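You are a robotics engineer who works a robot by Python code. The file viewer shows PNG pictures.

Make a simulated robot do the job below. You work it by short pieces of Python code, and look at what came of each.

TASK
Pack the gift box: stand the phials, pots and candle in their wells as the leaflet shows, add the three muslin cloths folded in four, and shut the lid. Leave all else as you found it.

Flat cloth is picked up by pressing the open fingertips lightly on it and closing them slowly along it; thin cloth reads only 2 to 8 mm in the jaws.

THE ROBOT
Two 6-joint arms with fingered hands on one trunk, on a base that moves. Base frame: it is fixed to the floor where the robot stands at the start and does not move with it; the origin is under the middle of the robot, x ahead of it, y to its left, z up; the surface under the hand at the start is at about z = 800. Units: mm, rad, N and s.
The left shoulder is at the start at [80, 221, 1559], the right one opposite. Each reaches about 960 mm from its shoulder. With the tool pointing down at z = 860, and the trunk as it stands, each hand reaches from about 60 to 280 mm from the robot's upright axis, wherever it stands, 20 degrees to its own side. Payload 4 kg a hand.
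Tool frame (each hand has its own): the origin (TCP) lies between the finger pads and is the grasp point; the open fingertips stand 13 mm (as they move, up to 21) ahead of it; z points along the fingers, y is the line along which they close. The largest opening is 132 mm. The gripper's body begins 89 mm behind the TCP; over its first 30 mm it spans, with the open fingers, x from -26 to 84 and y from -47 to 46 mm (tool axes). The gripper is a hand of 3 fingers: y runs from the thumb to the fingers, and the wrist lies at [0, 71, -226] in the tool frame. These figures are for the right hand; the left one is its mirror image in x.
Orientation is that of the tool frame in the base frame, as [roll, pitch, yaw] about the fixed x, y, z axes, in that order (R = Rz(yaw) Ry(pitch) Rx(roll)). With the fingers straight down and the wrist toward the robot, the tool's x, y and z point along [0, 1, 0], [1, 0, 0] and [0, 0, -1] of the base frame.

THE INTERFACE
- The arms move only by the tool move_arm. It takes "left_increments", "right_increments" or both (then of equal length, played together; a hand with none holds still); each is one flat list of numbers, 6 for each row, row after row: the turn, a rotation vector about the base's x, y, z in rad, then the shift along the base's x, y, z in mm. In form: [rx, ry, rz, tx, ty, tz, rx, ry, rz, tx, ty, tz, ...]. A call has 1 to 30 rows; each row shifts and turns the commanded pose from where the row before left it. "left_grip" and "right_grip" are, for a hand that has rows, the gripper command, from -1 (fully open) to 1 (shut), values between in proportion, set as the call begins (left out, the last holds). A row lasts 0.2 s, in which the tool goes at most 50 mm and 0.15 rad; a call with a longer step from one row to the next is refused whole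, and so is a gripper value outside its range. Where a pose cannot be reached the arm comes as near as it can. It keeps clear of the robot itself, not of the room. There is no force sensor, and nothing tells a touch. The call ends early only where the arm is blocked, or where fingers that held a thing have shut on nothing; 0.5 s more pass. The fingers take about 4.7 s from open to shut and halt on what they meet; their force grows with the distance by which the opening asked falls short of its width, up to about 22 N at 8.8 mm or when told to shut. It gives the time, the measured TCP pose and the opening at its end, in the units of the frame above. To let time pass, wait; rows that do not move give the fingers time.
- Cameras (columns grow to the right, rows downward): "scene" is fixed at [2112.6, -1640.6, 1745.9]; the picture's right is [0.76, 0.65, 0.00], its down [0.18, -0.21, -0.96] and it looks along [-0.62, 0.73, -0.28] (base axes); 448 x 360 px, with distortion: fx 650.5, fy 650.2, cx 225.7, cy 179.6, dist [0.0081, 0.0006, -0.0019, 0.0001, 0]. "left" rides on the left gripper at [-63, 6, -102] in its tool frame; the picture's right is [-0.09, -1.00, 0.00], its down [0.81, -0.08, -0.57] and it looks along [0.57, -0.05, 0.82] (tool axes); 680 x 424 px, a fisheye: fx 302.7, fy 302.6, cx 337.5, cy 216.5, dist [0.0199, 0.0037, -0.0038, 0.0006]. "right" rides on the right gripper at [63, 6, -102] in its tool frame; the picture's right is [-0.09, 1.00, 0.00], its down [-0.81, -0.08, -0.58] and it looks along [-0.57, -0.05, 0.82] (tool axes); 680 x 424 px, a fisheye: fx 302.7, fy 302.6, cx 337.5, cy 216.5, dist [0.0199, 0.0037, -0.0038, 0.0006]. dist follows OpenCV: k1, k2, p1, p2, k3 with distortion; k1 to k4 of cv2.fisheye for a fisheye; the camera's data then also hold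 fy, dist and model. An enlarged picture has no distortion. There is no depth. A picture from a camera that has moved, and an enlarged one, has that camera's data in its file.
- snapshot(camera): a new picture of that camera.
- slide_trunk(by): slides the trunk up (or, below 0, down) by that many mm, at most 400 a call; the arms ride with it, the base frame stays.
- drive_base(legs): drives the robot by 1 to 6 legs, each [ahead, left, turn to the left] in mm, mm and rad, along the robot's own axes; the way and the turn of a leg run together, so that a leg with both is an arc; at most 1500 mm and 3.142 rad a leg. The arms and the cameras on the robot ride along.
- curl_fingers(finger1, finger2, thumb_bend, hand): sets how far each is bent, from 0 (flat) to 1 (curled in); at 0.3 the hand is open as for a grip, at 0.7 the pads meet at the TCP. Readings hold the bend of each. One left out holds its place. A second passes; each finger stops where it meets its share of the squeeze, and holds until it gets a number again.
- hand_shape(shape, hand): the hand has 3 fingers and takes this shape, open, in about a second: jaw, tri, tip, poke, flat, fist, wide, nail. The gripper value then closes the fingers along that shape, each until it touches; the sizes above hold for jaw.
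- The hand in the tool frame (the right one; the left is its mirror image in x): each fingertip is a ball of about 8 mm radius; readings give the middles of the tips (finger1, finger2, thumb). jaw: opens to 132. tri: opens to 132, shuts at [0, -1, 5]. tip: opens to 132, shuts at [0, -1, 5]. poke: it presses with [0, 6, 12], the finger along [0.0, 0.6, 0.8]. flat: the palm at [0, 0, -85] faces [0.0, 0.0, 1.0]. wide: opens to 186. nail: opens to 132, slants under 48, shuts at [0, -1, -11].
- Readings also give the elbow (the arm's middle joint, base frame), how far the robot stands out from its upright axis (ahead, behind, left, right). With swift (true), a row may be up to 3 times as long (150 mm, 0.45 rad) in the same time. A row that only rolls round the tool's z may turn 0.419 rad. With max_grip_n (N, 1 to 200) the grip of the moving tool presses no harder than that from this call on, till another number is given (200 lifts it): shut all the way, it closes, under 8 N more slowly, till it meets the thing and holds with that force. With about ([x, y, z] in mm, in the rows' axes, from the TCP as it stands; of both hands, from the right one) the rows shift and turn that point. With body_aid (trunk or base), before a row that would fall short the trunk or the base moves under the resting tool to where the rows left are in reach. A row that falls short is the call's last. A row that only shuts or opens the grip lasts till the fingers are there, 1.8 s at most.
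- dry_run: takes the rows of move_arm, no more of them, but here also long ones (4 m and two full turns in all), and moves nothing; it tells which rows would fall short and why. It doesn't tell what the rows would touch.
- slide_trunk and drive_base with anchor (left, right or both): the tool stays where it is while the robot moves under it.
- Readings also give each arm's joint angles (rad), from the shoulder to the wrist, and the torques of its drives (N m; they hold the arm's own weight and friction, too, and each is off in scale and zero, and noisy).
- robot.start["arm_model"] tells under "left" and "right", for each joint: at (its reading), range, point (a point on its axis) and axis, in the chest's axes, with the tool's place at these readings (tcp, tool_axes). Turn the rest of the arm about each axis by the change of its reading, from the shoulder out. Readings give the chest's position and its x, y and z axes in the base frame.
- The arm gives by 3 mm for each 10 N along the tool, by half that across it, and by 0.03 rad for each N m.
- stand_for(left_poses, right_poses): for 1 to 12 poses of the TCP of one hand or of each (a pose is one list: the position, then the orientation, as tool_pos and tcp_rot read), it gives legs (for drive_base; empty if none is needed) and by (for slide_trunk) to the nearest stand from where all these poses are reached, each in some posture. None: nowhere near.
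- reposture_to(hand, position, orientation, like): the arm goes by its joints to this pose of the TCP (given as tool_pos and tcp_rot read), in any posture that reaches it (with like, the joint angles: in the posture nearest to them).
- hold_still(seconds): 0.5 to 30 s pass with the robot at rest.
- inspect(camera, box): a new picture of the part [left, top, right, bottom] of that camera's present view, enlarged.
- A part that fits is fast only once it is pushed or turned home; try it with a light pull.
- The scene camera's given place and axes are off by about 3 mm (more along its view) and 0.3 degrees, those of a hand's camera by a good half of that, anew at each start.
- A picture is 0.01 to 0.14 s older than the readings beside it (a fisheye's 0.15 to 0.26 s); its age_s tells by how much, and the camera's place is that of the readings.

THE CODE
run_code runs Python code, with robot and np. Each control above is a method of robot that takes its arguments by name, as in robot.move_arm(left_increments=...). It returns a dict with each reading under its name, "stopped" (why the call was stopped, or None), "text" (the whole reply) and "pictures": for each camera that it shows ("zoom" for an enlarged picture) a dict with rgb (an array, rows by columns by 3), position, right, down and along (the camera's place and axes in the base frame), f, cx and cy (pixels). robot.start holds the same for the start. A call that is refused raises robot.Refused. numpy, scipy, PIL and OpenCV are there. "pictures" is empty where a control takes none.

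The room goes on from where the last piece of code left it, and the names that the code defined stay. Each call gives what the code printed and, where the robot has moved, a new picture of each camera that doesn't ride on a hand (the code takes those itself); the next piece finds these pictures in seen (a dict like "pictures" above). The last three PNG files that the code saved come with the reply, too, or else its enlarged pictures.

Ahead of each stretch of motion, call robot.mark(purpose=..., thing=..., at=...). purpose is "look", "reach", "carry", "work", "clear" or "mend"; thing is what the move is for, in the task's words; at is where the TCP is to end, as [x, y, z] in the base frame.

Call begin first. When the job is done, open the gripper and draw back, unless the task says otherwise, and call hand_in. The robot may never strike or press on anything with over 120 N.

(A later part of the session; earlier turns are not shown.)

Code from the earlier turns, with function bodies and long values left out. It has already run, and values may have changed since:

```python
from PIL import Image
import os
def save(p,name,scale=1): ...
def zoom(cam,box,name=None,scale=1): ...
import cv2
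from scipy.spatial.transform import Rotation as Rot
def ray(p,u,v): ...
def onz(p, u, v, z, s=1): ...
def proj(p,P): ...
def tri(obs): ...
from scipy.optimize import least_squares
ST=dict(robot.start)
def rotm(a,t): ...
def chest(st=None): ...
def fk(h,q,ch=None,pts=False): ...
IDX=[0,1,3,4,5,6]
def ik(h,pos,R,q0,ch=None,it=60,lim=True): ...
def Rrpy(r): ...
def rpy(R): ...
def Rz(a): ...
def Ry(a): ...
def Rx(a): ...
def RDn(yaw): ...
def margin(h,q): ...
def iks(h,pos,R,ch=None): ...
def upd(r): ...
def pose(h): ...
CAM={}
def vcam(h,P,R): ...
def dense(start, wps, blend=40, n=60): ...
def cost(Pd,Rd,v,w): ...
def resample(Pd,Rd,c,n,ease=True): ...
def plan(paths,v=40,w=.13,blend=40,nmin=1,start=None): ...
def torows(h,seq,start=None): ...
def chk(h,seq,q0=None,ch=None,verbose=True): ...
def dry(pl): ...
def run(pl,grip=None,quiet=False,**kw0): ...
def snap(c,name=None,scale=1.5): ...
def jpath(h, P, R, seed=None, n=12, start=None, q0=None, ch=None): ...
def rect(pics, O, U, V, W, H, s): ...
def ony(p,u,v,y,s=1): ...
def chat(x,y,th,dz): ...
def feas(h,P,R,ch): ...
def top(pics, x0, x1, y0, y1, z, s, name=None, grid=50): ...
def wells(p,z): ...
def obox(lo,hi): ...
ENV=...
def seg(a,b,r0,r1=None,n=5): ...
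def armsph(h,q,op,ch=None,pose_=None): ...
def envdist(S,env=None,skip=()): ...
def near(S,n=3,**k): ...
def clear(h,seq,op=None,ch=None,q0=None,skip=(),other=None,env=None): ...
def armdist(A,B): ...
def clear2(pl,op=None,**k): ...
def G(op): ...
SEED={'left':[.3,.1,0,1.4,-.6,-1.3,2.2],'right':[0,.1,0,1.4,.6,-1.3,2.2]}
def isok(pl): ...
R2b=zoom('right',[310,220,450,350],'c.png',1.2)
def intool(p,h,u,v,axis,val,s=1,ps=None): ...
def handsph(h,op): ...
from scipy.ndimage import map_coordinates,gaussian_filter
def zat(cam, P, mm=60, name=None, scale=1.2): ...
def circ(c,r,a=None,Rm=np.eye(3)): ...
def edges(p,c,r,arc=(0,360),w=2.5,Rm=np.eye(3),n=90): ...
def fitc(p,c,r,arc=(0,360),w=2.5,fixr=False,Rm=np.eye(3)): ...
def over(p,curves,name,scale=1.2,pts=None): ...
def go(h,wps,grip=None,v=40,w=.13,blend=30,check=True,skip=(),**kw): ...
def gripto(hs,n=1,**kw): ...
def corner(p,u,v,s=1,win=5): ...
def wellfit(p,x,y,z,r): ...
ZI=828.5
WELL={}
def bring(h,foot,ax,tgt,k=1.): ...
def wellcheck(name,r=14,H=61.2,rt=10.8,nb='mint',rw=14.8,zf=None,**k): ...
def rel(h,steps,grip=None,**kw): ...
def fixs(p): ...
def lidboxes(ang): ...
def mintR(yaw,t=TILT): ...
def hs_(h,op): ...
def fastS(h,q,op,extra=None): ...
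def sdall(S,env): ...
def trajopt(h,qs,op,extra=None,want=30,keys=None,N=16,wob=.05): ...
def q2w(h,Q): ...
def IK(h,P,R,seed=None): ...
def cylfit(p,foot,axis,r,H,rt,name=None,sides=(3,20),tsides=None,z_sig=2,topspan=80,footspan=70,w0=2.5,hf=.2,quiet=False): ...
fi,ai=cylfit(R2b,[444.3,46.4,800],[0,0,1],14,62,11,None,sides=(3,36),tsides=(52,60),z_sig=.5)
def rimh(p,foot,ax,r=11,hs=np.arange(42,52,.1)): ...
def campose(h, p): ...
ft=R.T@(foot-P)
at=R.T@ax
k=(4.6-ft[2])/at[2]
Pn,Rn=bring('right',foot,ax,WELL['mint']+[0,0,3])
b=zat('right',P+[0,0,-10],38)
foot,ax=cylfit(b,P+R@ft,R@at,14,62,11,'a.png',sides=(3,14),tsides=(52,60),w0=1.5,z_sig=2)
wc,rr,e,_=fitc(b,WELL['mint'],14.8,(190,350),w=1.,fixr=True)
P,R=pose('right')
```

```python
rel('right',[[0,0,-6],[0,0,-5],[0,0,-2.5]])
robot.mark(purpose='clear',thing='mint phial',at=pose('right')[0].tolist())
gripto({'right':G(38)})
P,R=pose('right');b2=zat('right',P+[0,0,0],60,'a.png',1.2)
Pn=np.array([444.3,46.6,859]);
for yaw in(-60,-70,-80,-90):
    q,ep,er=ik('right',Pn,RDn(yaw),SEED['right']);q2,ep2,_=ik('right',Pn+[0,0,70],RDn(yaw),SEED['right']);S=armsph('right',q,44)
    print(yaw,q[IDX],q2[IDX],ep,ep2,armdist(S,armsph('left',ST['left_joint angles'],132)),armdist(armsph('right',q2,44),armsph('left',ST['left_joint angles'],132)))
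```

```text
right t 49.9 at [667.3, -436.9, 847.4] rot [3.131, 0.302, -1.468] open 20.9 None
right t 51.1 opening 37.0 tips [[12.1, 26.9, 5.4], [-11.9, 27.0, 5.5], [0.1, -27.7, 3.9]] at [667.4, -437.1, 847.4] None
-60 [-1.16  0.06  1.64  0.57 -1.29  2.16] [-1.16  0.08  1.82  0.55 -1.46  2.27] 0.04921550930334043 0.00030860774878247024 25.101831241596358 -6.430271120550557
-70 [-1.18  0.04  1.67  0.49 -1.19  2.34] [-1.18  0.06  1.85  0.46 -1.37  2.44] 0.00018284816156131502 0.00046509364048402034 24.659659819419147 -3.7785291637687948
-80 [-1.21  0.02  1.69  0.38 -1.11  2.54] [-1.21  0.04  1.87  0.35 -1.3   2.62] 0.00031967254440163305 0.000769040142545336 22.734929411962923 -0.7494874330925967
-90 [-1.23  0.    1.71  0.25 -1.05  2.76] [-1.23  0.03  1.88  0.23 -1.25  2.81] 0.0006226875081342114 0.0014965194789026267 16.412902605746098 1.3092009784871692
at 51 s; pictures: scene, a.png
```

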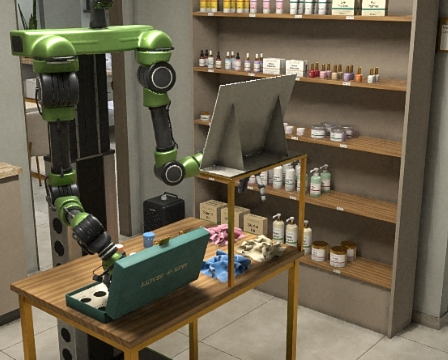

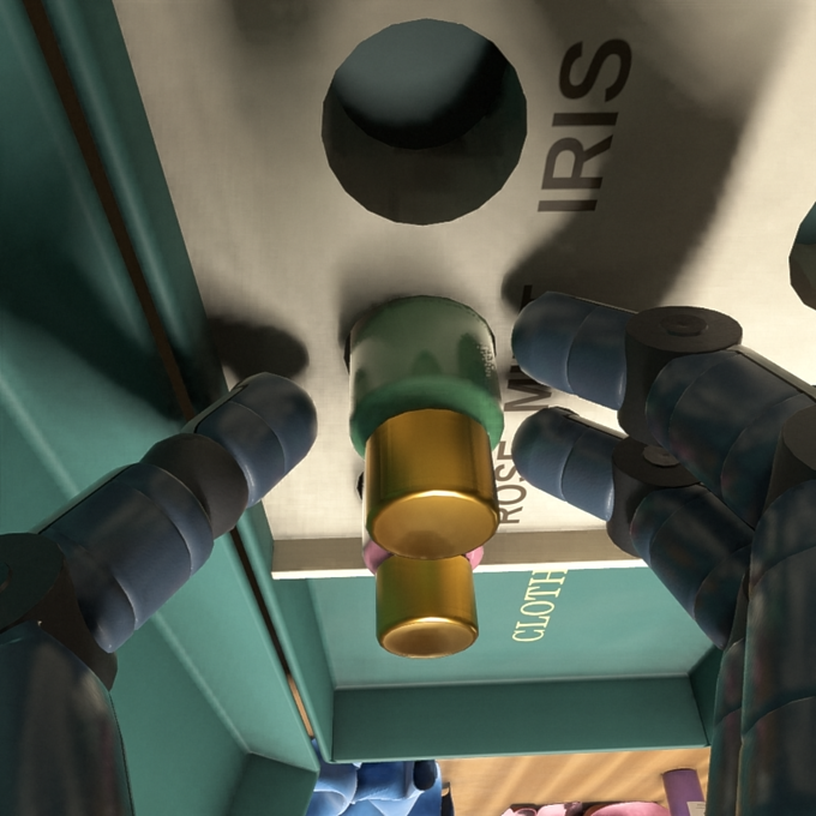

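```python
ENV['mint']=obox([654,-445,828],[678,-421,867])
P0,R0h=pose('right')
robot.mark(purpose='clear',thing='mint phial',at=[655,-425,935])
go('right',[(P0+[0,-4,36],R0h),([655,-425,935],RDn(-150))],blend=12,skip=('insert','mint'))
ch=chat(60,-30,0,-110)
for h,P,R in(('left',*pose('left')),('right',[444,47,859],RDn(-90)),('right',[667,-521,863],RDn(-165)),('right',[583,-518,845],RDn(-165)),('right',[360,-195,845],RDn(-120))):
    q,ep,er=ik(h,np.array(P,float),R,SEED[h],ch);print(h,q[IDX],round(ep,1))
robot.mark(purpose='reach',thing='iris phial',at=[444,47,859])
r=upd(robot.drive_base(legs=[[-180,137,0]],anchor='left'));print(r['stopped'],r['robot x, y, heading'],r['left_tool_pos'],r['right_tool_pos'],r['chest position'])
```

```text
right rows 6 min margin 0.33 max joint step 0.08 bad [] q_end [ 0.26 -0.23  2.16  0.48 -1.42  2.41]
   clearance [('box b', (20.8, 'row0', 's20')), ('lid back', (21.7, 'row0', 's20')), ('rose', (23.6, 'row0', 's10')), ('lid top', (37.8, 'row0', 's25'))]
right t 52.8 at [ 653.9 -424.8  934.9] err [-1.1  0.2 -0.1] rot err 0.006 open 37.2 q [ 0.27 -0.24  2.17  0.47 -1.41  2.4 ]
left [ 0.57  0.04  1.93  0.5  -1.48  2.39] 0.0
right [-0.65 -0.01  1.72  0.56 -1.29  2.18] 0.0
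right [ 0.56  0.45  1.11  0.55 -1.11  2.18] 0.0
right [ 0.65  0.24  1.38  0.58 -1.2   2.13] 0.0
right [ 0.03 -0.54  2.11  0.64 -1.26  1.97] 0.0
None [60.0, -24.6, 0.001] [533.5, 380.2, 950.2] [474.7, -286.9, 934.6] [63.6, -26.8, 1448.9]
at 58 s; pictures: scene
```

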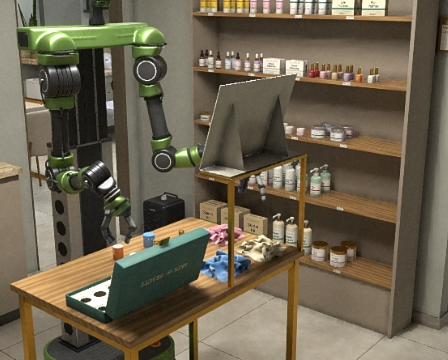

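```python
ITEMS={'iris':(444.5,46.8,14,62),'citrus':(449.5,-89.5,14,62),'balm':(348,-36,23,49),'candle':(357,-196,19.5,52),'salve':(449,-202,15.5,42)}
for k,(x,y,r_,H) in ITEMS.items(): ENV[k]=obox([x-r_,y-r_,800],[x+r_,y+r_,800+H])
def hover(k,yaw,zt,via=(),op=44,dz=32):
    x,y,r_,H=ITEMS[k];R=RDn(yaw);P=np.array([x,y,zt])+R[:,0]*1.5-R[:,1]*1.7
    pl=plan({'right':list(via)+[(P+[0,0,dz],R)]},blend=50);clear2(pl,op)
    if not isok(pl): return None
    robot.mark(purpose='reach',thing=NAME[k],at=P.tolist());run(pl,grip={'right':G(op)})
    return zat('right',[x,y,800+H/2],H*.75)
NAME={'iris':'iris phial','citrus':'citrus phial','balm':'balm pot','salve':'salve pot','candle':'candle'}
a=hover('iris',-100,859,via=[([450,-10,912],RDn(-105))])
foot,ax=cylfit(a,[445,47,800],[0,0,1],14,62,11,'a.png',sides=(3,36),tsides=(52,60),w0=3,z_sig=.3)
```

```text
right rows 10 min margin 0.40 max joint step 0.12 bad [] q_end [-0.65 -0.02  1.82  0.47 -1.28  2.39]
   clearance [('iris', (18.9, 'row9', 's10')), ('citrus', (39.3, 'row6', 's0')), ('balm', (66.8, 'row8', 's10')), ('salve', (68.6, 'row3', 's0'))]
   between arms 197
right t 60.7 at [446.2  49.2 891.1] err [-0.07  0.99  0.1 ] rot err 0.003 open 43.3 q [-0.66 -0.03  1.84  0.47 -1.28  2.4 ]
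foot [445.52  48.98 794.56] lean deg [-2.51  2.52] top [442.81  51.7  856.44] res 0.15
at 61 s; pictures: scene, a.png
```

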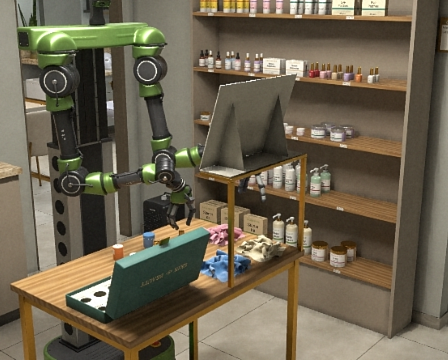

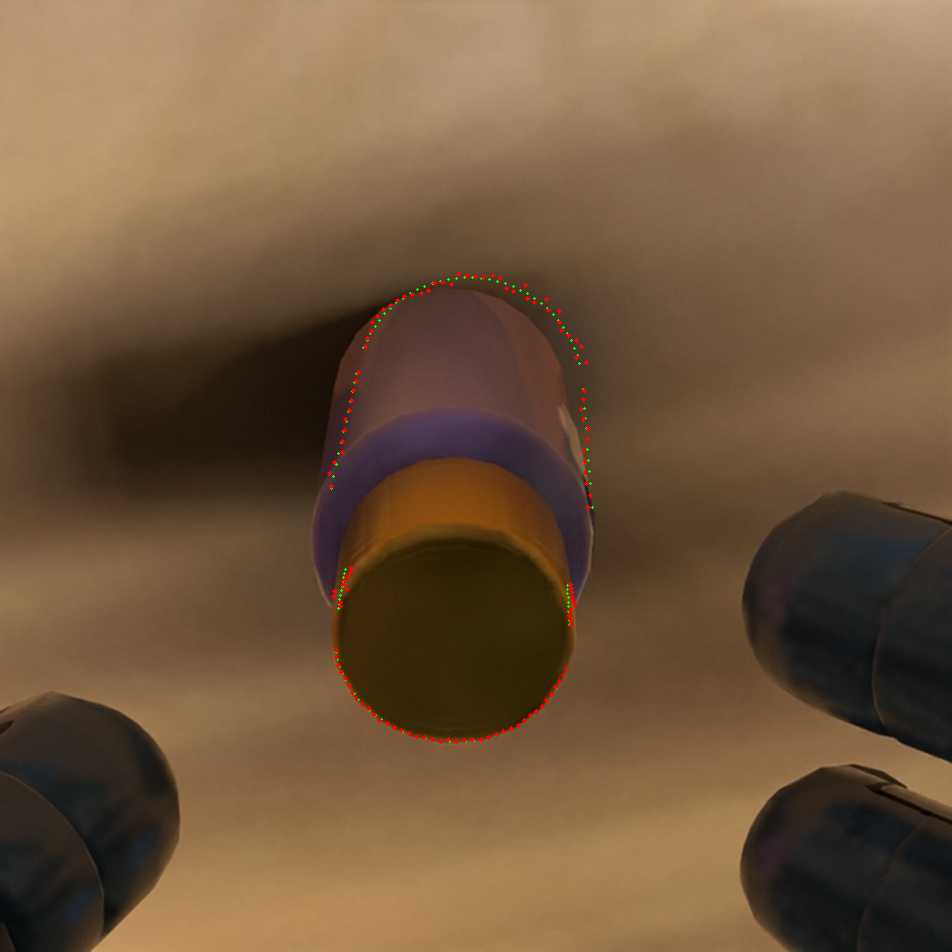

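```python
def outline(p,foot,ax,r,H,rt,sides,dr=0):
    v=np.array(p['position'])-foot;e1=v-ax*(v@ax);D=np.linalg.norm(e1);e1/=D;Rm=np.stack([e1,np.cross(ax,e1),ax],1);an=np.arccos(min(r/D,1))
    return np.vstack([circ(foot,r+dr,np.radians(np.linspace(-70,70,24)),Rm),circ(foot+ax*H,rt+dr,np.radians(np.linspace(100,260,30)),Rm)]+[circ(foot+ax*hh,r+dr,np.array([an,-an]),Rm) for hh in np.linspace(*sides,8)])
def search(p,foot,r,H,rt,sides,ax=np.array([0,0,1.]),rng=8,st=.5):
    im=gaussian_filter(p['rgb'].astype(float),(1.5,1.5,0));best=(-1,None)
    for dx in np.arange(-rng,rng+.1,st):
        for dy in np.arange(-rng,rng+.1,st):
            f=np.array(foot,float)+[dx,dy,0];v=[]
            for dr in(-.5,.5):
                uv=proj(p,outline(p,f,ax,r,H,rt,sides,dr)).round().astype(int);v.append(im[np.clip(uv[:,1],0,im.shape[0]-1),np.clip(uv[:,0],0,im.shape[1]-1)])
            sc=np.sqrt(np.linalg.norm(v[0]-v[1],axis=1)).mean()
            if sc>best[0]: best=(sc,f)
    return best[1]
f=search(a,[445,49,800],14,62,11,(3,36));print(f)
foot,ax=cylfit(a,f,[0,0,1],14,62,11,'a.png',sides=(3,36),w0=1.2,z_sig=.3)
def take(c,yaw,zt,yoff=1.7,n=10):
    R=RDn(yaw);P=np.r_[c[:2],zt]+R[:,0]*2.3-R[:,1]*yoff
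    go('right',[(P,R)],v=14,check=False);gripto({'right':1},max_grip_n=n)
    P,R=pose('right');return {'foot':R.T@(np.r_[c[:2],800]-P)+[0,0,0],'ax':R.T@np.array([0,0,1.])}
c=(foot+ax*50+f)/2
assert np.linalg.norm(c[:2]-f[:2])<1.2
FT=take(c,-100,859);b=zat('right',pose('right')[0]+[0,0,-20],45,'b.png')
```

```text
[446.  51. 800.]
foot [446.12  51.3  799.97] lean deg [ 0.11 -0.66] top [446.24  50.59 861.96] res 0.05
right t 61.9 at [448.5  51.4 859. ] err [-0.17 -0.74  0.  ] rot err 0.006 open 43.3 q [-0.67 -0.03  1.74  0.47 -1.2   2.35]
right t 63.9 opening 14.4 tips [[11.6, 15.7, 5.2], [-12.4, 16.1, 4.3], [0.1, -13.9, 3.0]] at [448.5, 51.2, 858.8] None
at 64 s; pictures: scene, a.png, b.png
```

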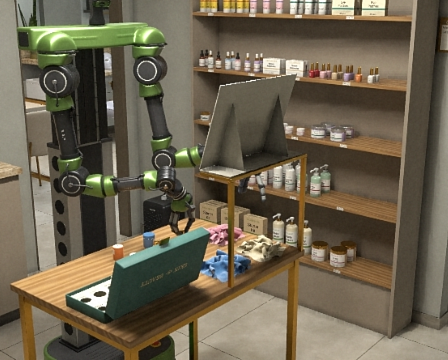

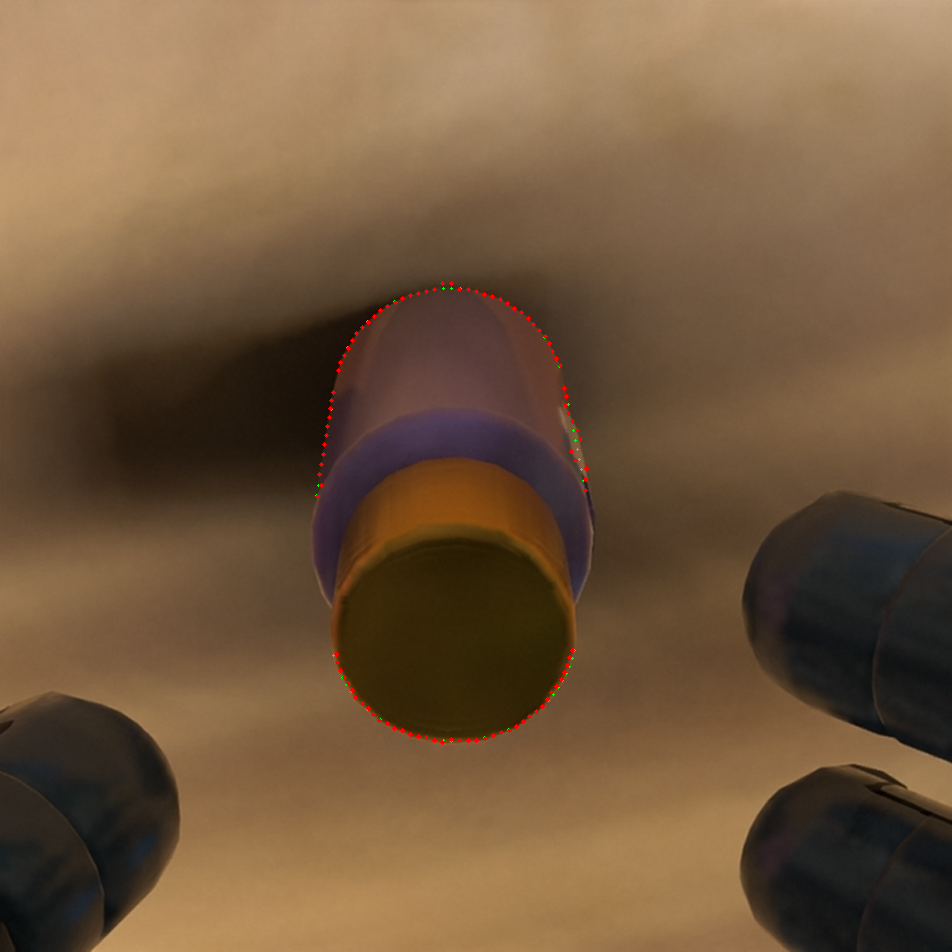

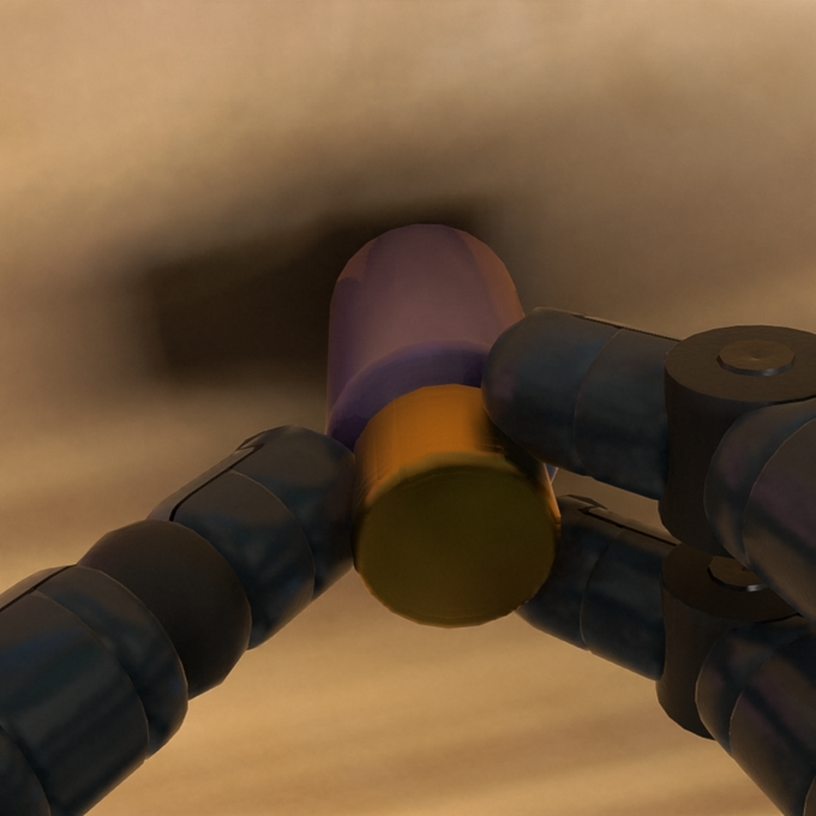

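```python
OFF=np.array([1.5,4.,0])
def carry(k,yaw,zc,via,r_,H,dz=16):
    del ENV[k]
    P0,R0h=pose('right');R=RDn(yaw);T=WELL[k]+OFF+[0,0,dz]-R@FT['foot']
    pl=plan({'right':[(np.r_[P0[:2],zc],R0h,30)]+via+[(np.r_[T[:2],max(zc-10,T[2]+10)],R,25),(T,R)]},blend=35);clear2(pl)
    ex=np.array([np.r_[FT['foot']+FT['ax']*hh,r_] for hh in(r_*.5,H/2)])
    print('   load',min((near(np.c_[ex[:,:3]@r.T+p,ex[:,3]],1,skip=('table',))[0] for p,r in pl['right']),key=lambda t:t[1][0]))
    if not isok(pl): return None
    robot.mark(purpose='carry',thing=NAME[k],at=(T-[0,0,dz+23]).tolist());run(pl)
    return zat('right',pose('right')[0]+[0,-8,-25],62)
a=carry('iris',-168,938,[([590,-400,940],RDn(-150),90)],14,62)
def held(a,r_,H,rt,name='a.png',sides=(3,20),**k):
    P,R=pose('right');best=None
    f0=P+R@FT['foot'];a0=R@FT['ax']
    f=search(a,f0,r_,H,rt,sides,a0,rng=4)
    return cylfit(a,f,a0,r_,H,rt,name,sides=sides,w0=2.5,z_sig=.5,**k)
foot,ax=held(a,14,62,11,topspan=55)
print(wellfit(a,*(WELL['citrus']+OFF)[:2],ZI,14.8),fitc(a,WELL['iris']+OFF,14.8,(215,345),w=3,fixr=True)[:3])
```

```text
right rows 19 min margin 0.49 max joint step 0.13 bad [] q_end [ 0.48  0.39  1.32  0.46 -1.18  2.39]
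   clearance [('mint', (30.3, 'row18', 's10')), ('lid front', (52.2, 'row18', 's30')), ('lid r', (53.7, 'row18', 's46')), ('lid top', (53.8, 'row18', 's25'))]
   between arms 194
   load ('mint', (2.6, 0))
right t 68.7 at [ 669.1 -475.7  903.3] err [-0.14 -0.08  0.01] rot err 0.004 open 13.1 q [ 0.49  0.37  1.36  0.47 -1.19  2.39]
foot [ 668.33 -469.08  835.75] lean deg [-1.95  3.59] top [ 666.22 -465.2   897.59] res 0.09
(array([ 667.07, -521.96,  828.5 ]), 14.83, 0.05) (array([ 666.62, -478.  ,  828.5 ]), 14.8, 0.04)
at 69 s; pictures: scene, a.png
```

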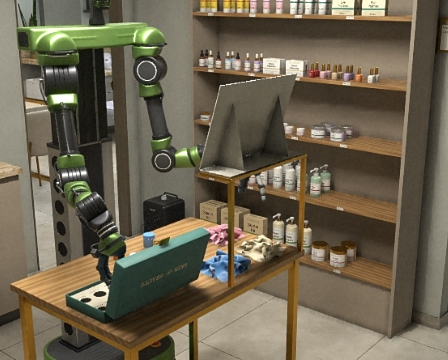

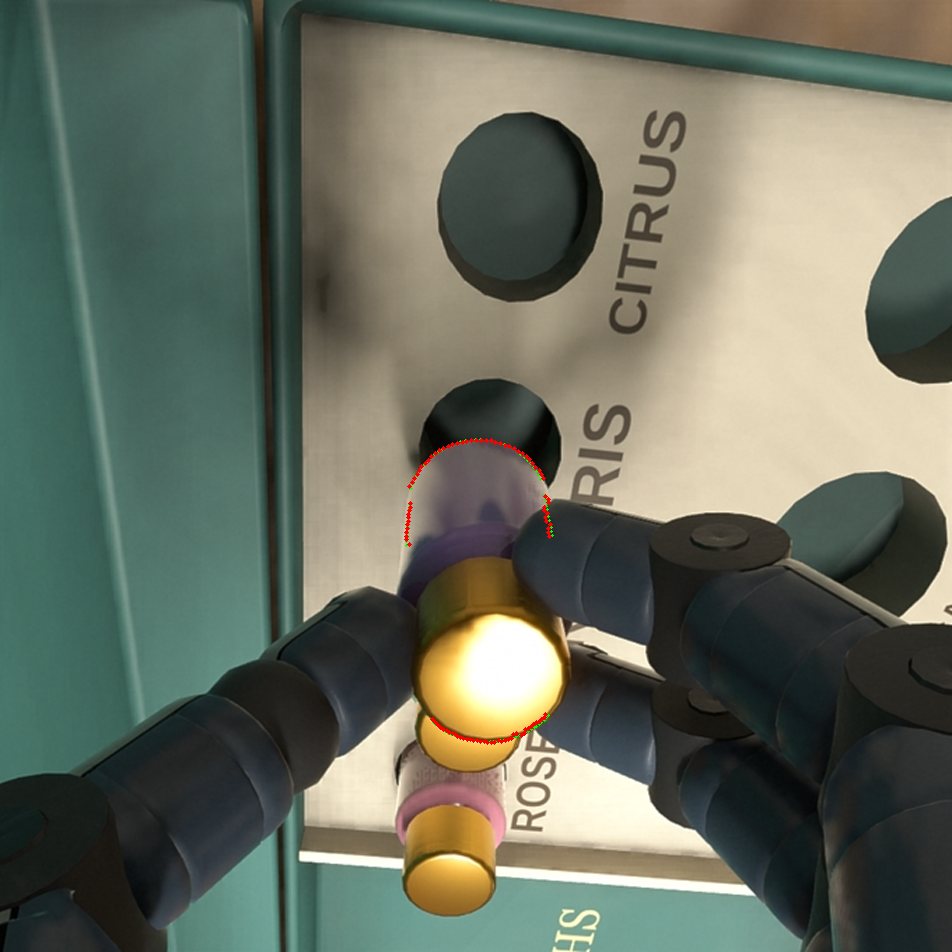

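```python
OFF=np.zeros(3)
def cylfit(p,foot,axis,r,H,rt,name=None,sides=(3,20),topspan=70,footspan=70,w0=2.5,hf=.2,quiet=False,**_):
    # the foot's height is known and held fixed
    im=gaussian_filter(p['rgb'].astype(float),(1,1,0));cam=np.array(p['position']);z=foot[2]
    t=np.r_[foot[:2],axis[0]/axis[2],axis[1]/axis[2]]
    def model(t,dr=0):
        f=np.r_[t[:2],z];ax=np.r_[t[2],t[3],1];ax/=np.linalg.norm(ax);v=cam-f;e1=v-ax*(v@ax);D=np.linalg.norm(e1);e1/=D;Rm=np.stack([e1,np.cross(ax,e1),ax],1)
        L=[circ(f+ax*hf,r+dr,np.radians(np.linspace(-footspan,footspan,40)),Rm),circ(f+ax*H,rt+dr,np.radians(np.linspace(180-topspan,180+topspan,40)),Rm)]
        an=np.arccos(min(r/D,1))
        for hh in np.linspace(*sides,5): L.append(circ(f+ax*hh,r+dr,np.array([an,-an]),Rm))
        return np.vstack(L)
    for w in(w0,w0*.6,1.,.6):
        drs=np.arange(-w,w,.05);uv=np.array([proj(p,model(t,d_)) for d_ in drs])
        pr=np.stack([map_coordinates(im[...,k],[uv[...,1],uv[...,0]],order=1) for k in range(3)],-1)
        g=gaussian_filter(np.linalg.norm(np.gradient(pr,axis=0),axis=-1),(2,0));i=g.argmax(0);E=uv[i,np.arange(uv.shape[1])]
        def res(t):
            a0=proj(p,model(t));a1=proj(p,model(t,1.))-a0
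            return ((E-a0)*a1).sum(1)/(a1*a1).sum(1)
        s=least_squares(res,t,loss='cauchy',f_scale=.2 if w<1.1 else .5,x_scale=[1,1,.02,.02]);t=s.x
    if name: over(p,[model(t)],name,1.4,E)
    f=np.r_[t[:2],z];ax=np.r_[t[2],t[3],1];ax/=np.linalg.norm(ax)
    if not quiet: print('foot',f,'lean deg',np.degrees(t[2:]),'top',f+ax*H,'res %.2f'%np.median(np.abs(s.fun)))
    return f,ax
a=zat('right',pose('right')[0]+[0,-8,-25],42)
foot,ax=held(a,14,62,11,topspan=75)
wc=fitc(a,WELL['iris'],14.8,(200,350),w=2,fixr=True)[0];print(wc)
```

```text
foot [ 668.35 -471.46  844.51] lean deg [-0.45 -1.37] top [ 667.86 -472.94  906.49] res 0.09
[ 666.58 -477.99  828.5 ]
at 69 s; pictures: a.png
```

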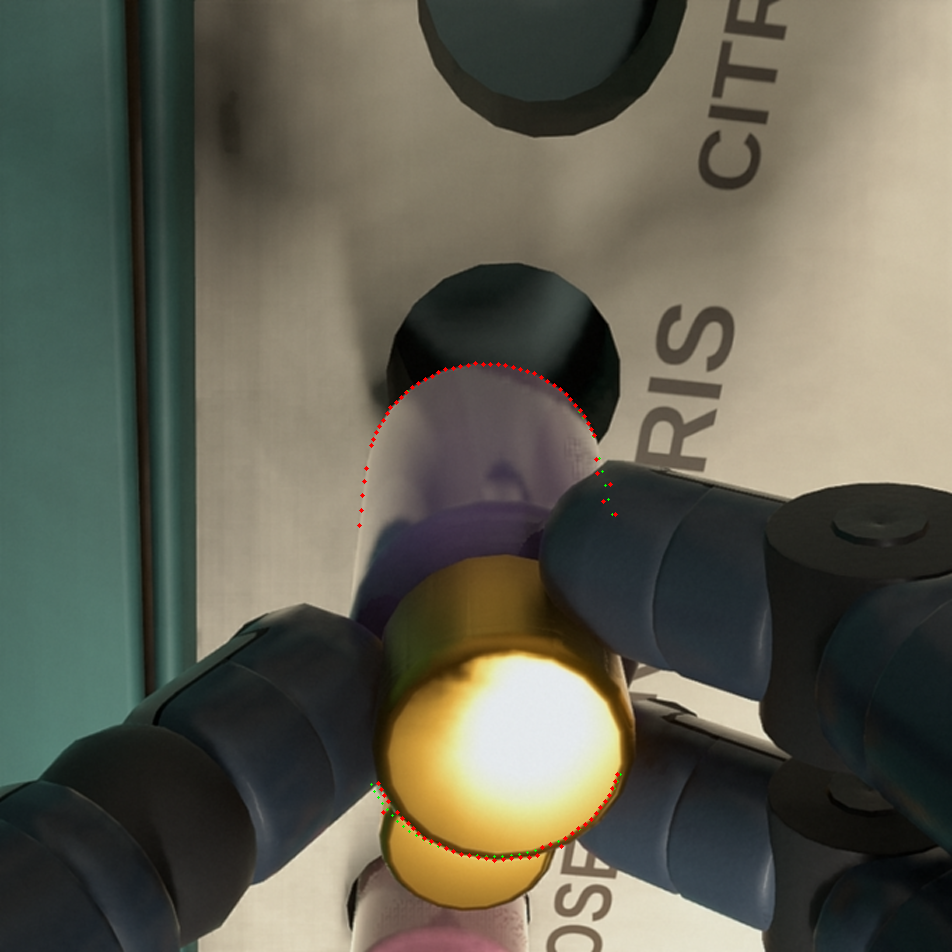

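```python
def mouth(k,foot,ax,wc,r_,H,rt,rw,**kw):
    global FT
    P,R=pose('right');FT={'foot':R.T@(foot-P),'ax':R.T@ax}
    Pn,Rn=bring('right',foot,ax,wc+[0,0,3]);go('right',[(Pn,Rn)],v=9,w=.06,check=False)
    P,R=pose('right');a=zat('right',P+[0,-8,-22],r_+28)
    f,ax=cylfit(a,P+R@FT['foot'],R@FT['ax'],r_,H,rt,'a.png',w0=1.,**kw)
    an=np.degrees(np.arctan2(*(a['position']-wc)[1::-1]))
    w2,_,e,uv=fitc(a,wc,rw,(an-70,an+70),w=.7,fixr=True);over(a,[circ(w2,rw)],'b.png',1.)
    print('well',w2,e,'offset',w2-f);return w2-f
ax=ax+[-.012,0,0]
off=mouth('iris',foot,ax,wc,14,62,11,14.8,topspan=45)
```

```text
right t 69.7 at [ 668.7 -480.3  890.7] err [0.2  0.53 0.35] rot err 0.008 open 14.8 q [ 0.48  0.39  1.3   0.44 -1.17  2.38]
foot [ 667.14 -478.23  831.88] lean deg [-0.81  0.81] top [ 666.26 -477.36  893.86] res 0.05
well [ 666.64 -478.28  828.5 ] 0.05 offset [-0.5  -0.05 -3.38]
at 70 s; pictures: scene, a.png, b.png
```

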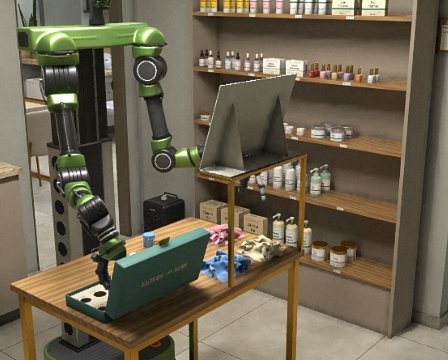

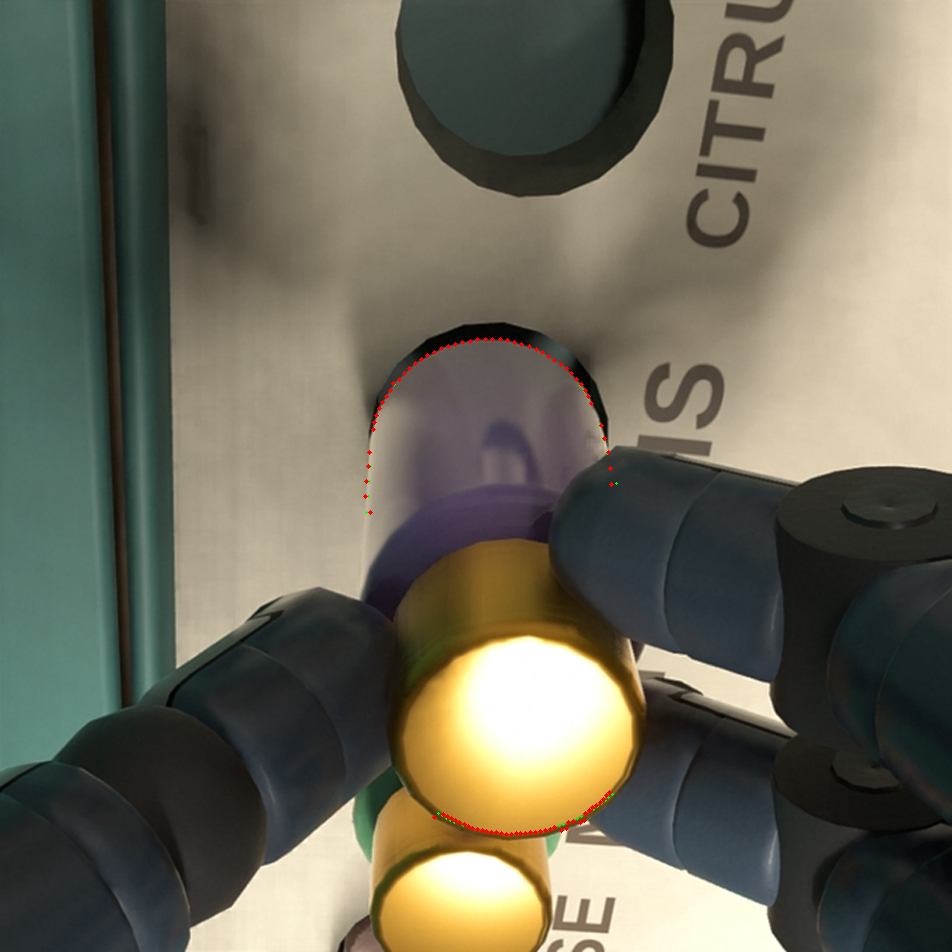

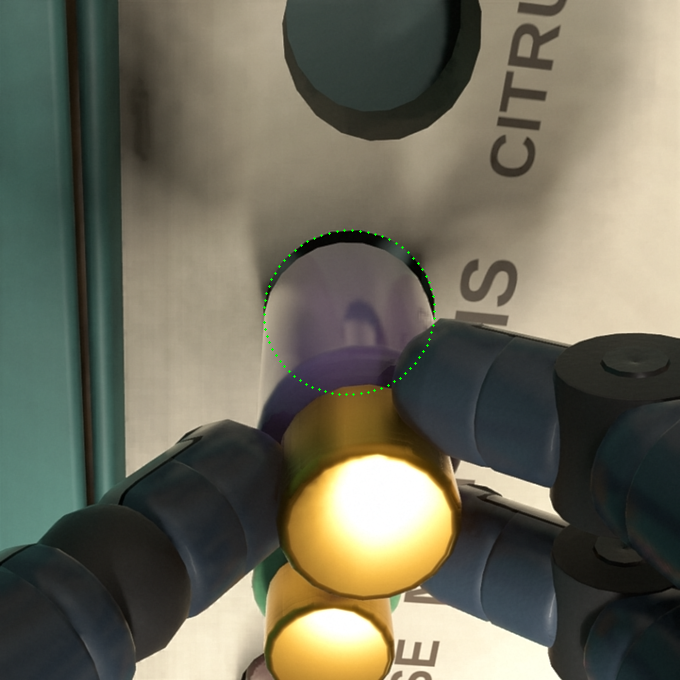

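```python
def capshift(p0,p1,box):
    a=cv2.cvtColor(p0['rgb'],cv2.COLOR_RGB2GRAY).astype(np.float32);b=cv2.cvtColor(p1['rgb'],cv2.COLOR_RGB2GRAY).astype(np.float32)
    u0,v0,u1,v1=box;m=25;r=cv2.matchTemplate(b[v0-m:v1+m,u0-m:u1+m],a[v0:v1,u0:u1],cv2.TM_CCOEFF_NORMED);_,mx,_,l=cv2.minMaxLoc(r)
    return np.hypot(l[0]-m,l[1]-m),mx
def insert(k,off,H,rt,op,total=26.,thr=6):
    P,R=pose('right');topc=P+R@(FT['foot']+FT['ax']*H);uv=proj(vcam('right',P,R),topc)[0];hw=(rt+14)/np.linalg.norm(topc-vcam('right',P,R)['position'])*302
    box=[uv[0]-hw,uv[1]-hw,uv[0]+hw,uv[1]+hw];p0=zoom('right',box);c=proj(p0,topc)[0];rp=np.linalg.norm(proj(p0,topc+R[:,1]*rt)[0]-c)
    rel('right',[[off[0]*.85,off[1]*.85,-1.5],[0,0,-3.5],[0,0,-4]]);p1=zoom('right',box)
    sh,mx=capshift(p0,p1,[int(c[0]-rp*.95),int(c[1]-rp*.95),int(c[0]+rp*.95),int(c[1]+rp*.95)]);dz=P[2]-pose('right')[0][2];print('shift px',sh,round(mx,2),'went down',dz)
    zat('right',pose('right')[0]+[0,-8,-15],rt+35,'a.png')
    if sh>thr or dz<7.3: print('NOT IN');return False
    rest=total-9;rel('right',[[0,0,-rest*.42],[0,0,-rest*.36],[0,0,-rest*.22]])
    robot.mark(purpose='clear',thing=NAME[k],at=pose('right')[0].tolist());gripto({'right':G(op)})
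    zat('right',pose('right')[0]+[0,0,-10],70,'b.png');return True
ok=insert('iris',off,62,11,44,26.3)
```

```text
right t 70.7 at [668.3, -479.9, 882.2] rot [3.116, -0.014, -1.359] open 14.8 None
shift px 1.0 0.98 went down 8.5
right t 71.7 at [668.0, -480.4, 864.8] rot [3.114, -0.012, -1.359] open 14.8 None
right t 73.1 opening 44.1 tips [[11.8, 30.1, 5.2], [-12.3, 30.5, 4.8], [0.0, -31.4, 4.1]] at [668.0, -480.9, 864.8] None
at 73 s; pictures: scene, a.png, b.png
```

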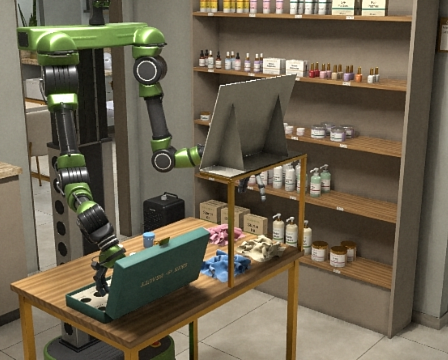

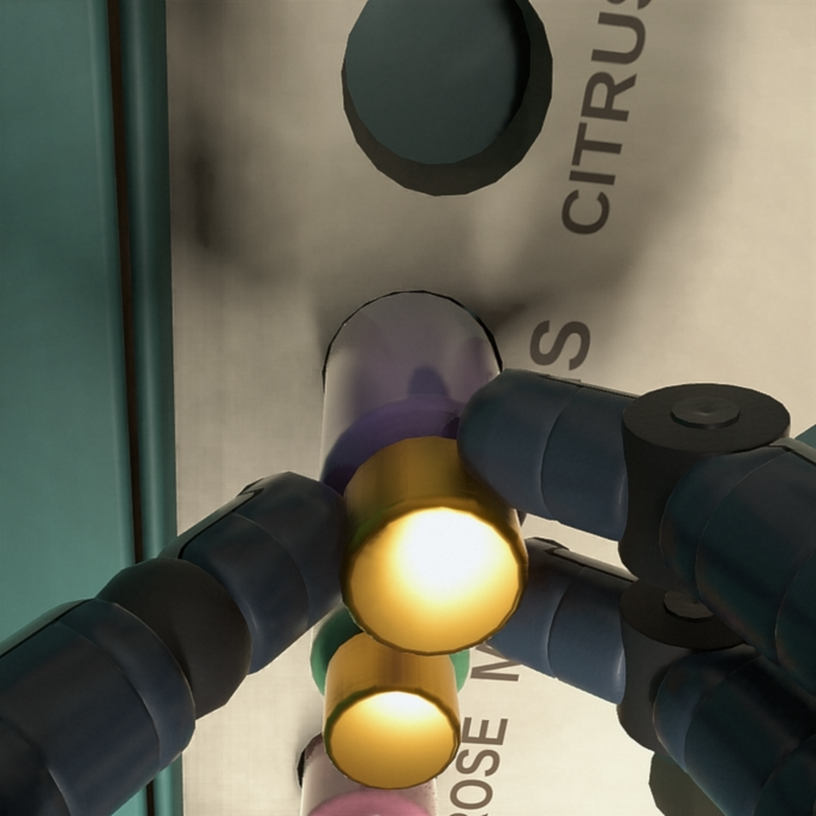

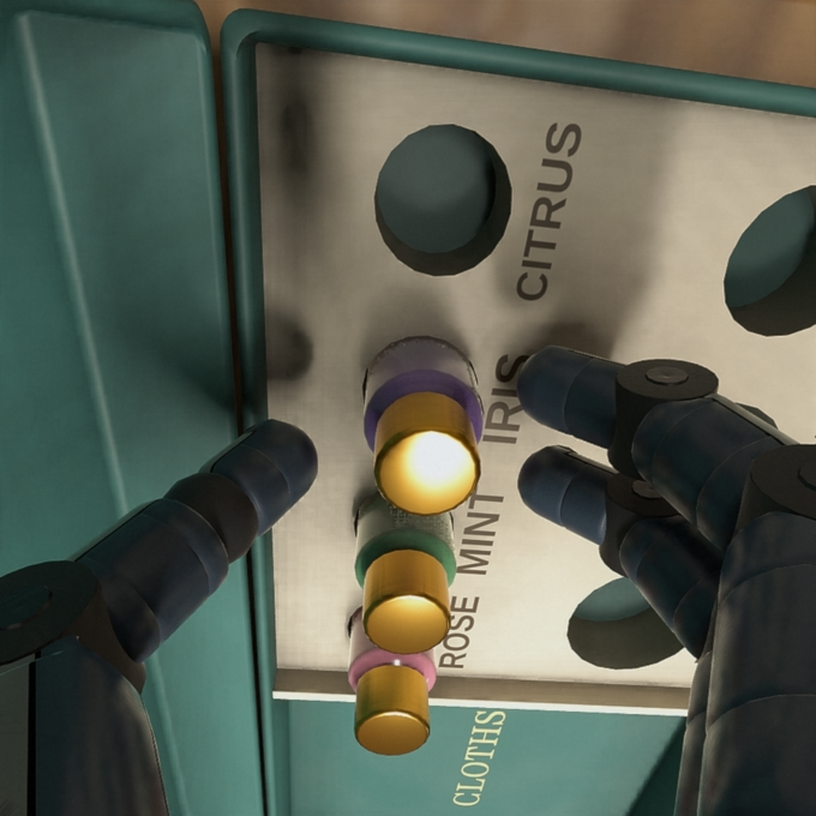

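```python
ENV['iris_in']=obox([654,-490,828],[678,-466,867]);WELL['citrus']=np.array([667.05,-521.8,ZI])
P0,R0h=pose('right')
a=hover('citrus',-120,859,via=[(P0+[0,0,42],R0h,20),([470,-150,912],RDn(-128),60)])
f=search(a,[450,-88,800],14,62,11,(3,36));print(f)
foot,ax=cylfit(a,f,[0,0,1],14,62,11,'a.png',sides=(3,36),w0=1.2)
Rk=snap('right','b.png')
```

```text
right rows 14 min margin 0.49 max joint step 0.13 bad [] q_end [-0.34 -0.23  2.03  0.45 -1.27  2.42]
   clearance [('iris_in', (12.4, 'row0', 's0')), ('citrus', (18.3, 'row13', 's10')), ('mint', (26.8, 'row2', 's20')), ('rose', (27.8, 'row3', 's20'))]
   between arms 286
right t 77.3 at [451.5 -88.8 891.5] err [-0.15 -0.02  0.5 ] rot err 0.007 open 44.1 q [-0.34 -0.24  2.04  0.45 -1.26  2.41]
[452.  -90.5 800. ]
foot [452.25 -90.36 800.  ] lean deg [-0.39 -0.08] top [451.83 -90.44 862.  ] res 0.05
at 77 s; pictures: scene, a.png, b.png
```

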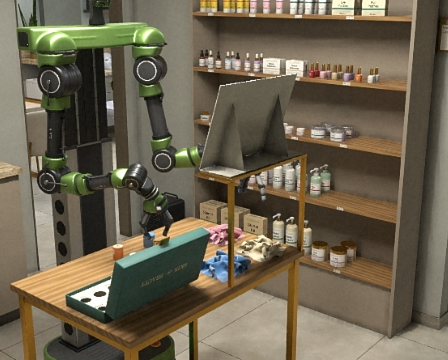

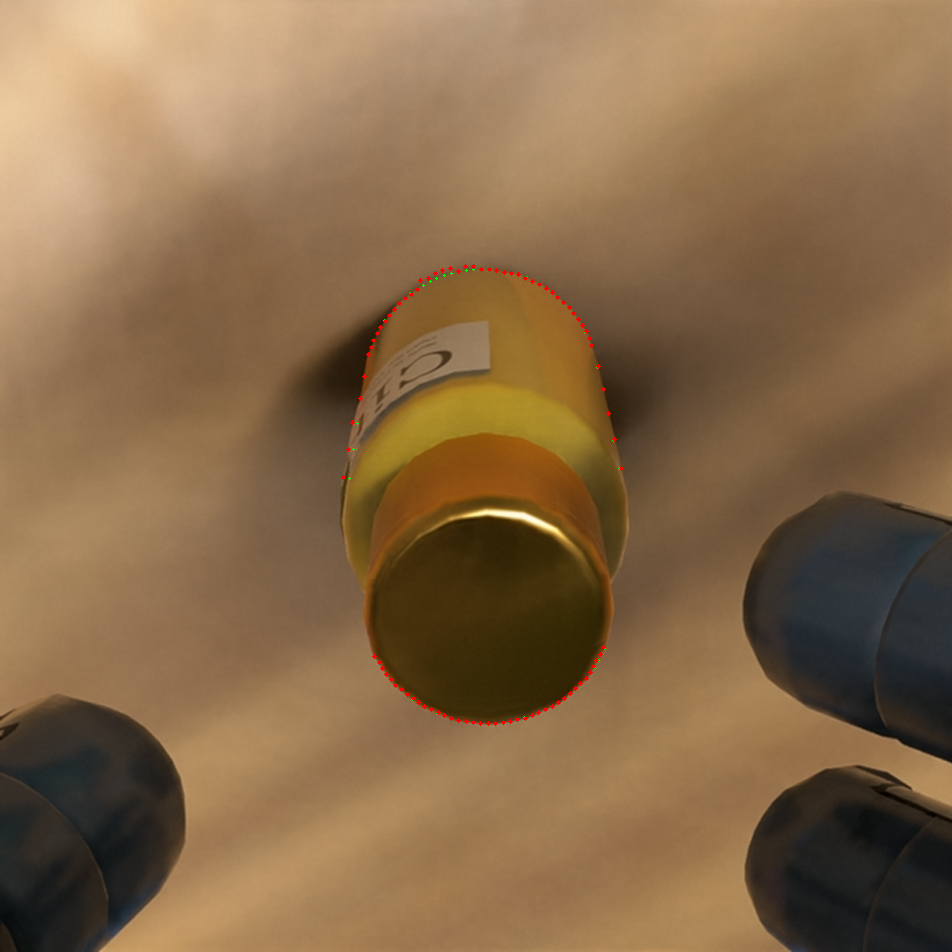

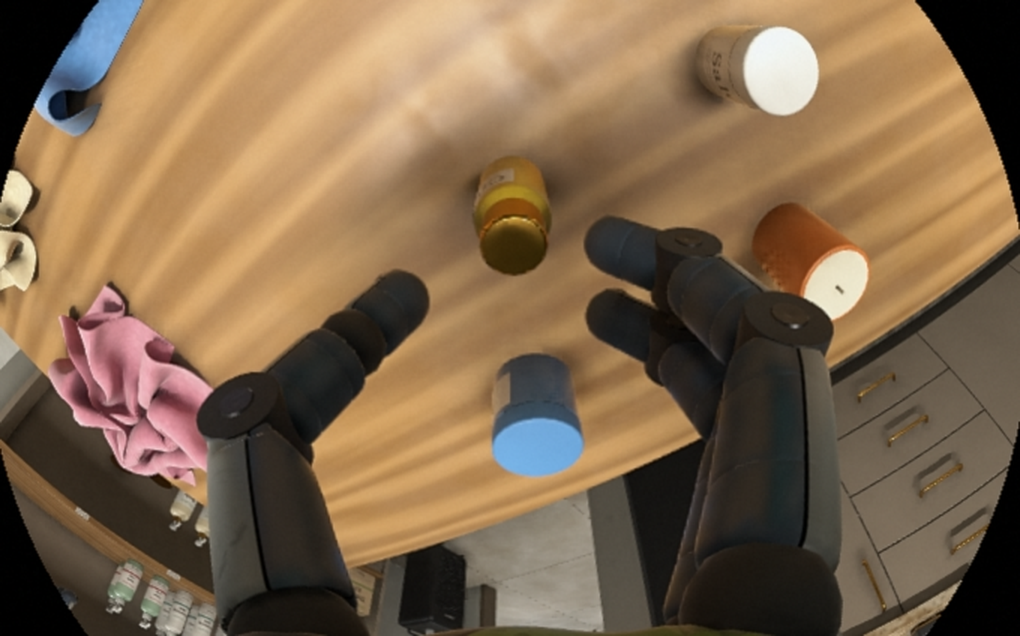

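```python
def standfit(p,x,y,r,H,name=None):
    im=gaussian_filter(p['rgb'].astype(float),(1,1,0));t=np.array([x,y,r,H],float);up=np.array([0,0,1.])
    mod=lambda t,dr=0:outline(p,np.r_[t[:2],800],up,t[2],t[3],t[2],(3,t[3]-6),dr)
    for w in(5,3,1.5,.8):
        drs=np.arange(-w,w,.05);uv=np.array([proj(p,mod(t,d_)) for d_ in drs])
        pr=np.stack([map_coordinates(im[...,k],[uv[...,1],uv[...,0]],order=1) for k in range(3)],-1)
        g=gaussian_filter(np.linalg.norm(np.gradient(pr,axis=0),axis=-1),(2,0));E=uv[g.argmax(0),np.arange(uv.shape[1])]
        def res(t):
            a0=proj(p,mod(t));a1=proj(p,mod(t,1.))-a0;return ((E-a0)*a1).sum(1)/(a1*a1).sum(1)
        s=least_squares(res,t,loss='cauchy',f_scale=.25 if w<2 else 1);t=s.x
    if name: over(p,[mod(t)],name,1,E)
    print(t,'res %.2f'%np.median(np.abs(s.fun)));return t
for k,nm in(('balm','p1.png'),('candle','p2.png'),('salve','p3.png')):
    x,y,r_,H=ITEMS[k];p=zat('right',[x,y,825],45);ITEMS[k]=tuple(standfit(p,x,y,r_,H,nm))
Image.fromarray(np.hstack([np.array(Image.open('p%d.png'%i)) for i in(1,2,3)])).save('c.png')
for n_ in('p1.png','p2.png','p3.png'): os.remove(n_)
FT=take(foot+ax*30,-120,859)
a=carry('citrus',-170,935,[([575,-470,935],RDn(-160),70)],14,62)
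a=zat('right',pose('right')[0]+[0,-8,-25],42)
foot,ax=held(a,14,62,11,topspan=50)
wc=fitc(a,WELL['citrus'],14.8,(210,340),w=2.5,fixr=True)[0];print(wc)
```

```text
[350.03 -34.52  22.79  49.77] res 0.09
code53:3: RuntimeWarning: invalid value encountered in arccos
  v=np.array(p['position'])-foot;e1=v-ax*(v@ax);D=np.linalg.norm(e1);e1/=D;Rm=np.stack([e1,np.cross(ax,e1),ax],1);an=np.arccos(min(r/D,1))
[ 355.29 -195.16   19.64   49.07] res 0.20
[ 450.14 -202.34   16.07   44.26] res 0.05
right t 78.7 at [455.1 -89.8 859.1] err [0.21 0.28 0.1 ] rot err 0.004 open 44.1 q [-0.34 -0.23  1.94  0.47 -1.19  2.37]
right t 80.9 opening 15.0 tips [[12.0, 13.3, 4.5], [-11.8, 16.5, 3.9], [1.0, -13.9, 3.5]] at [455.0, -89.8, 859.0] None
right rows 16 min margin 0.43 max joint step 0.17 bad [] q_end [ 0.56  0.46  1.22  0.49 -1.17  2.33]
   clearance [('lid r', (29.9, 'row15', 's25')), ('iris_in', (32.1, 'row15', 's10')), ('lid front', (52.1, 'row15', 's30')), ('lid top', (53.7, 'row15', 's25'))]
   between arms 288
   load ('insert', (9.0, 0))
right t 85.2 at [ 669.6 -524.8  902.3] err [ 0.5  -0.95 -1.21] rot err 0.003 open 13.9 q [ 0.56  0.45  1.24  0.49 -1.18  2.33]
foot [ 669.64 -519.29  843.3 ] lean deg [-2.14 -0.41] top [ 667.33 -519.73  905.25] res 0.05
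[ 666.85 -521.81  828.5 ]
at 85 s; pictures: scene, a.png
```

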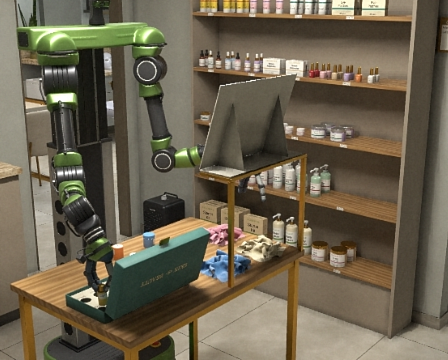

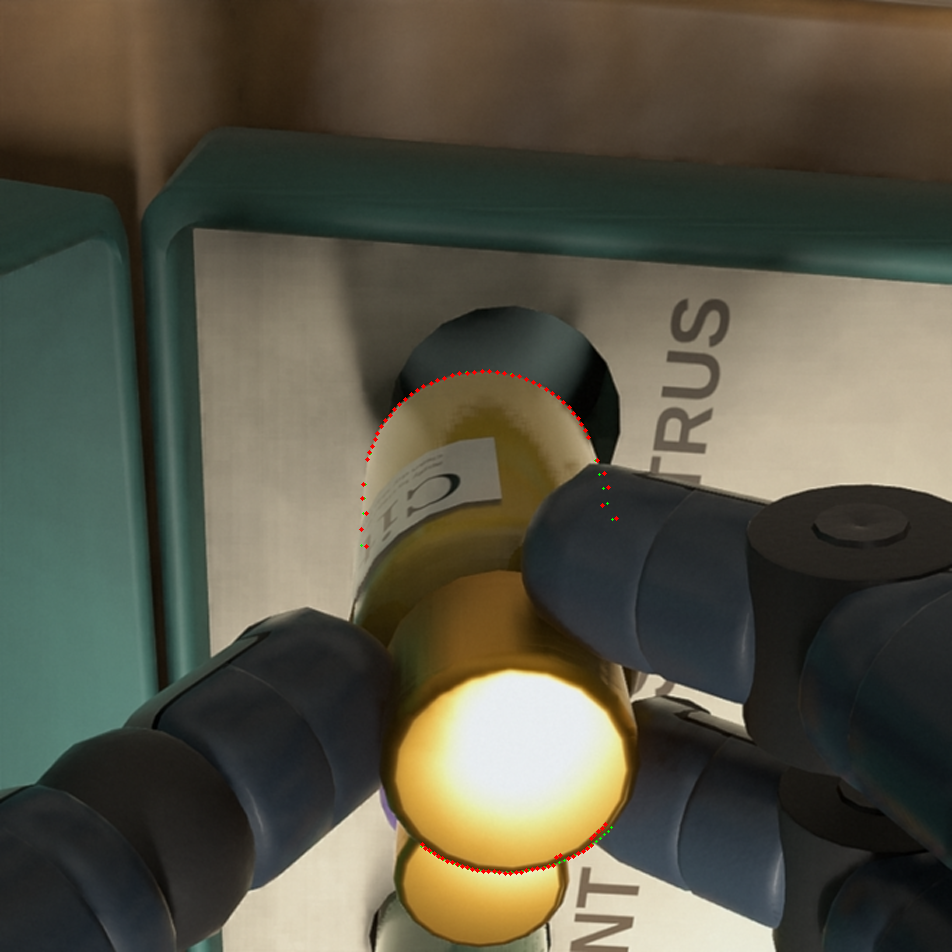

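```python
off=mouth('citrus',foot,ax,wc,14,62,11,14.8,topspan=45)
if np.linalg.norm(off[:2])<1.6: ok=insert('citrus',off,62,11,42,23-off[2])
```

```text
right t 86.2 at [ 669.  -525.   891.1] err [-0.   1.9  0.6] rot err 0.002 open 13.9 q [ 0.56  0.46  1.19  0.46 -1.17  2.33]
foot [ 667.1  -520.14  832.1 ] lean deg [-0.65 -0.66] top [ 666.4  -520.86  894.09] res 0.06
well [ 667.01 -522.13  828.5 ] 0.05 offset [-0.09 -1.99 -3.6 ]
at 86 s; pictures: scene, a.png, b.png
```

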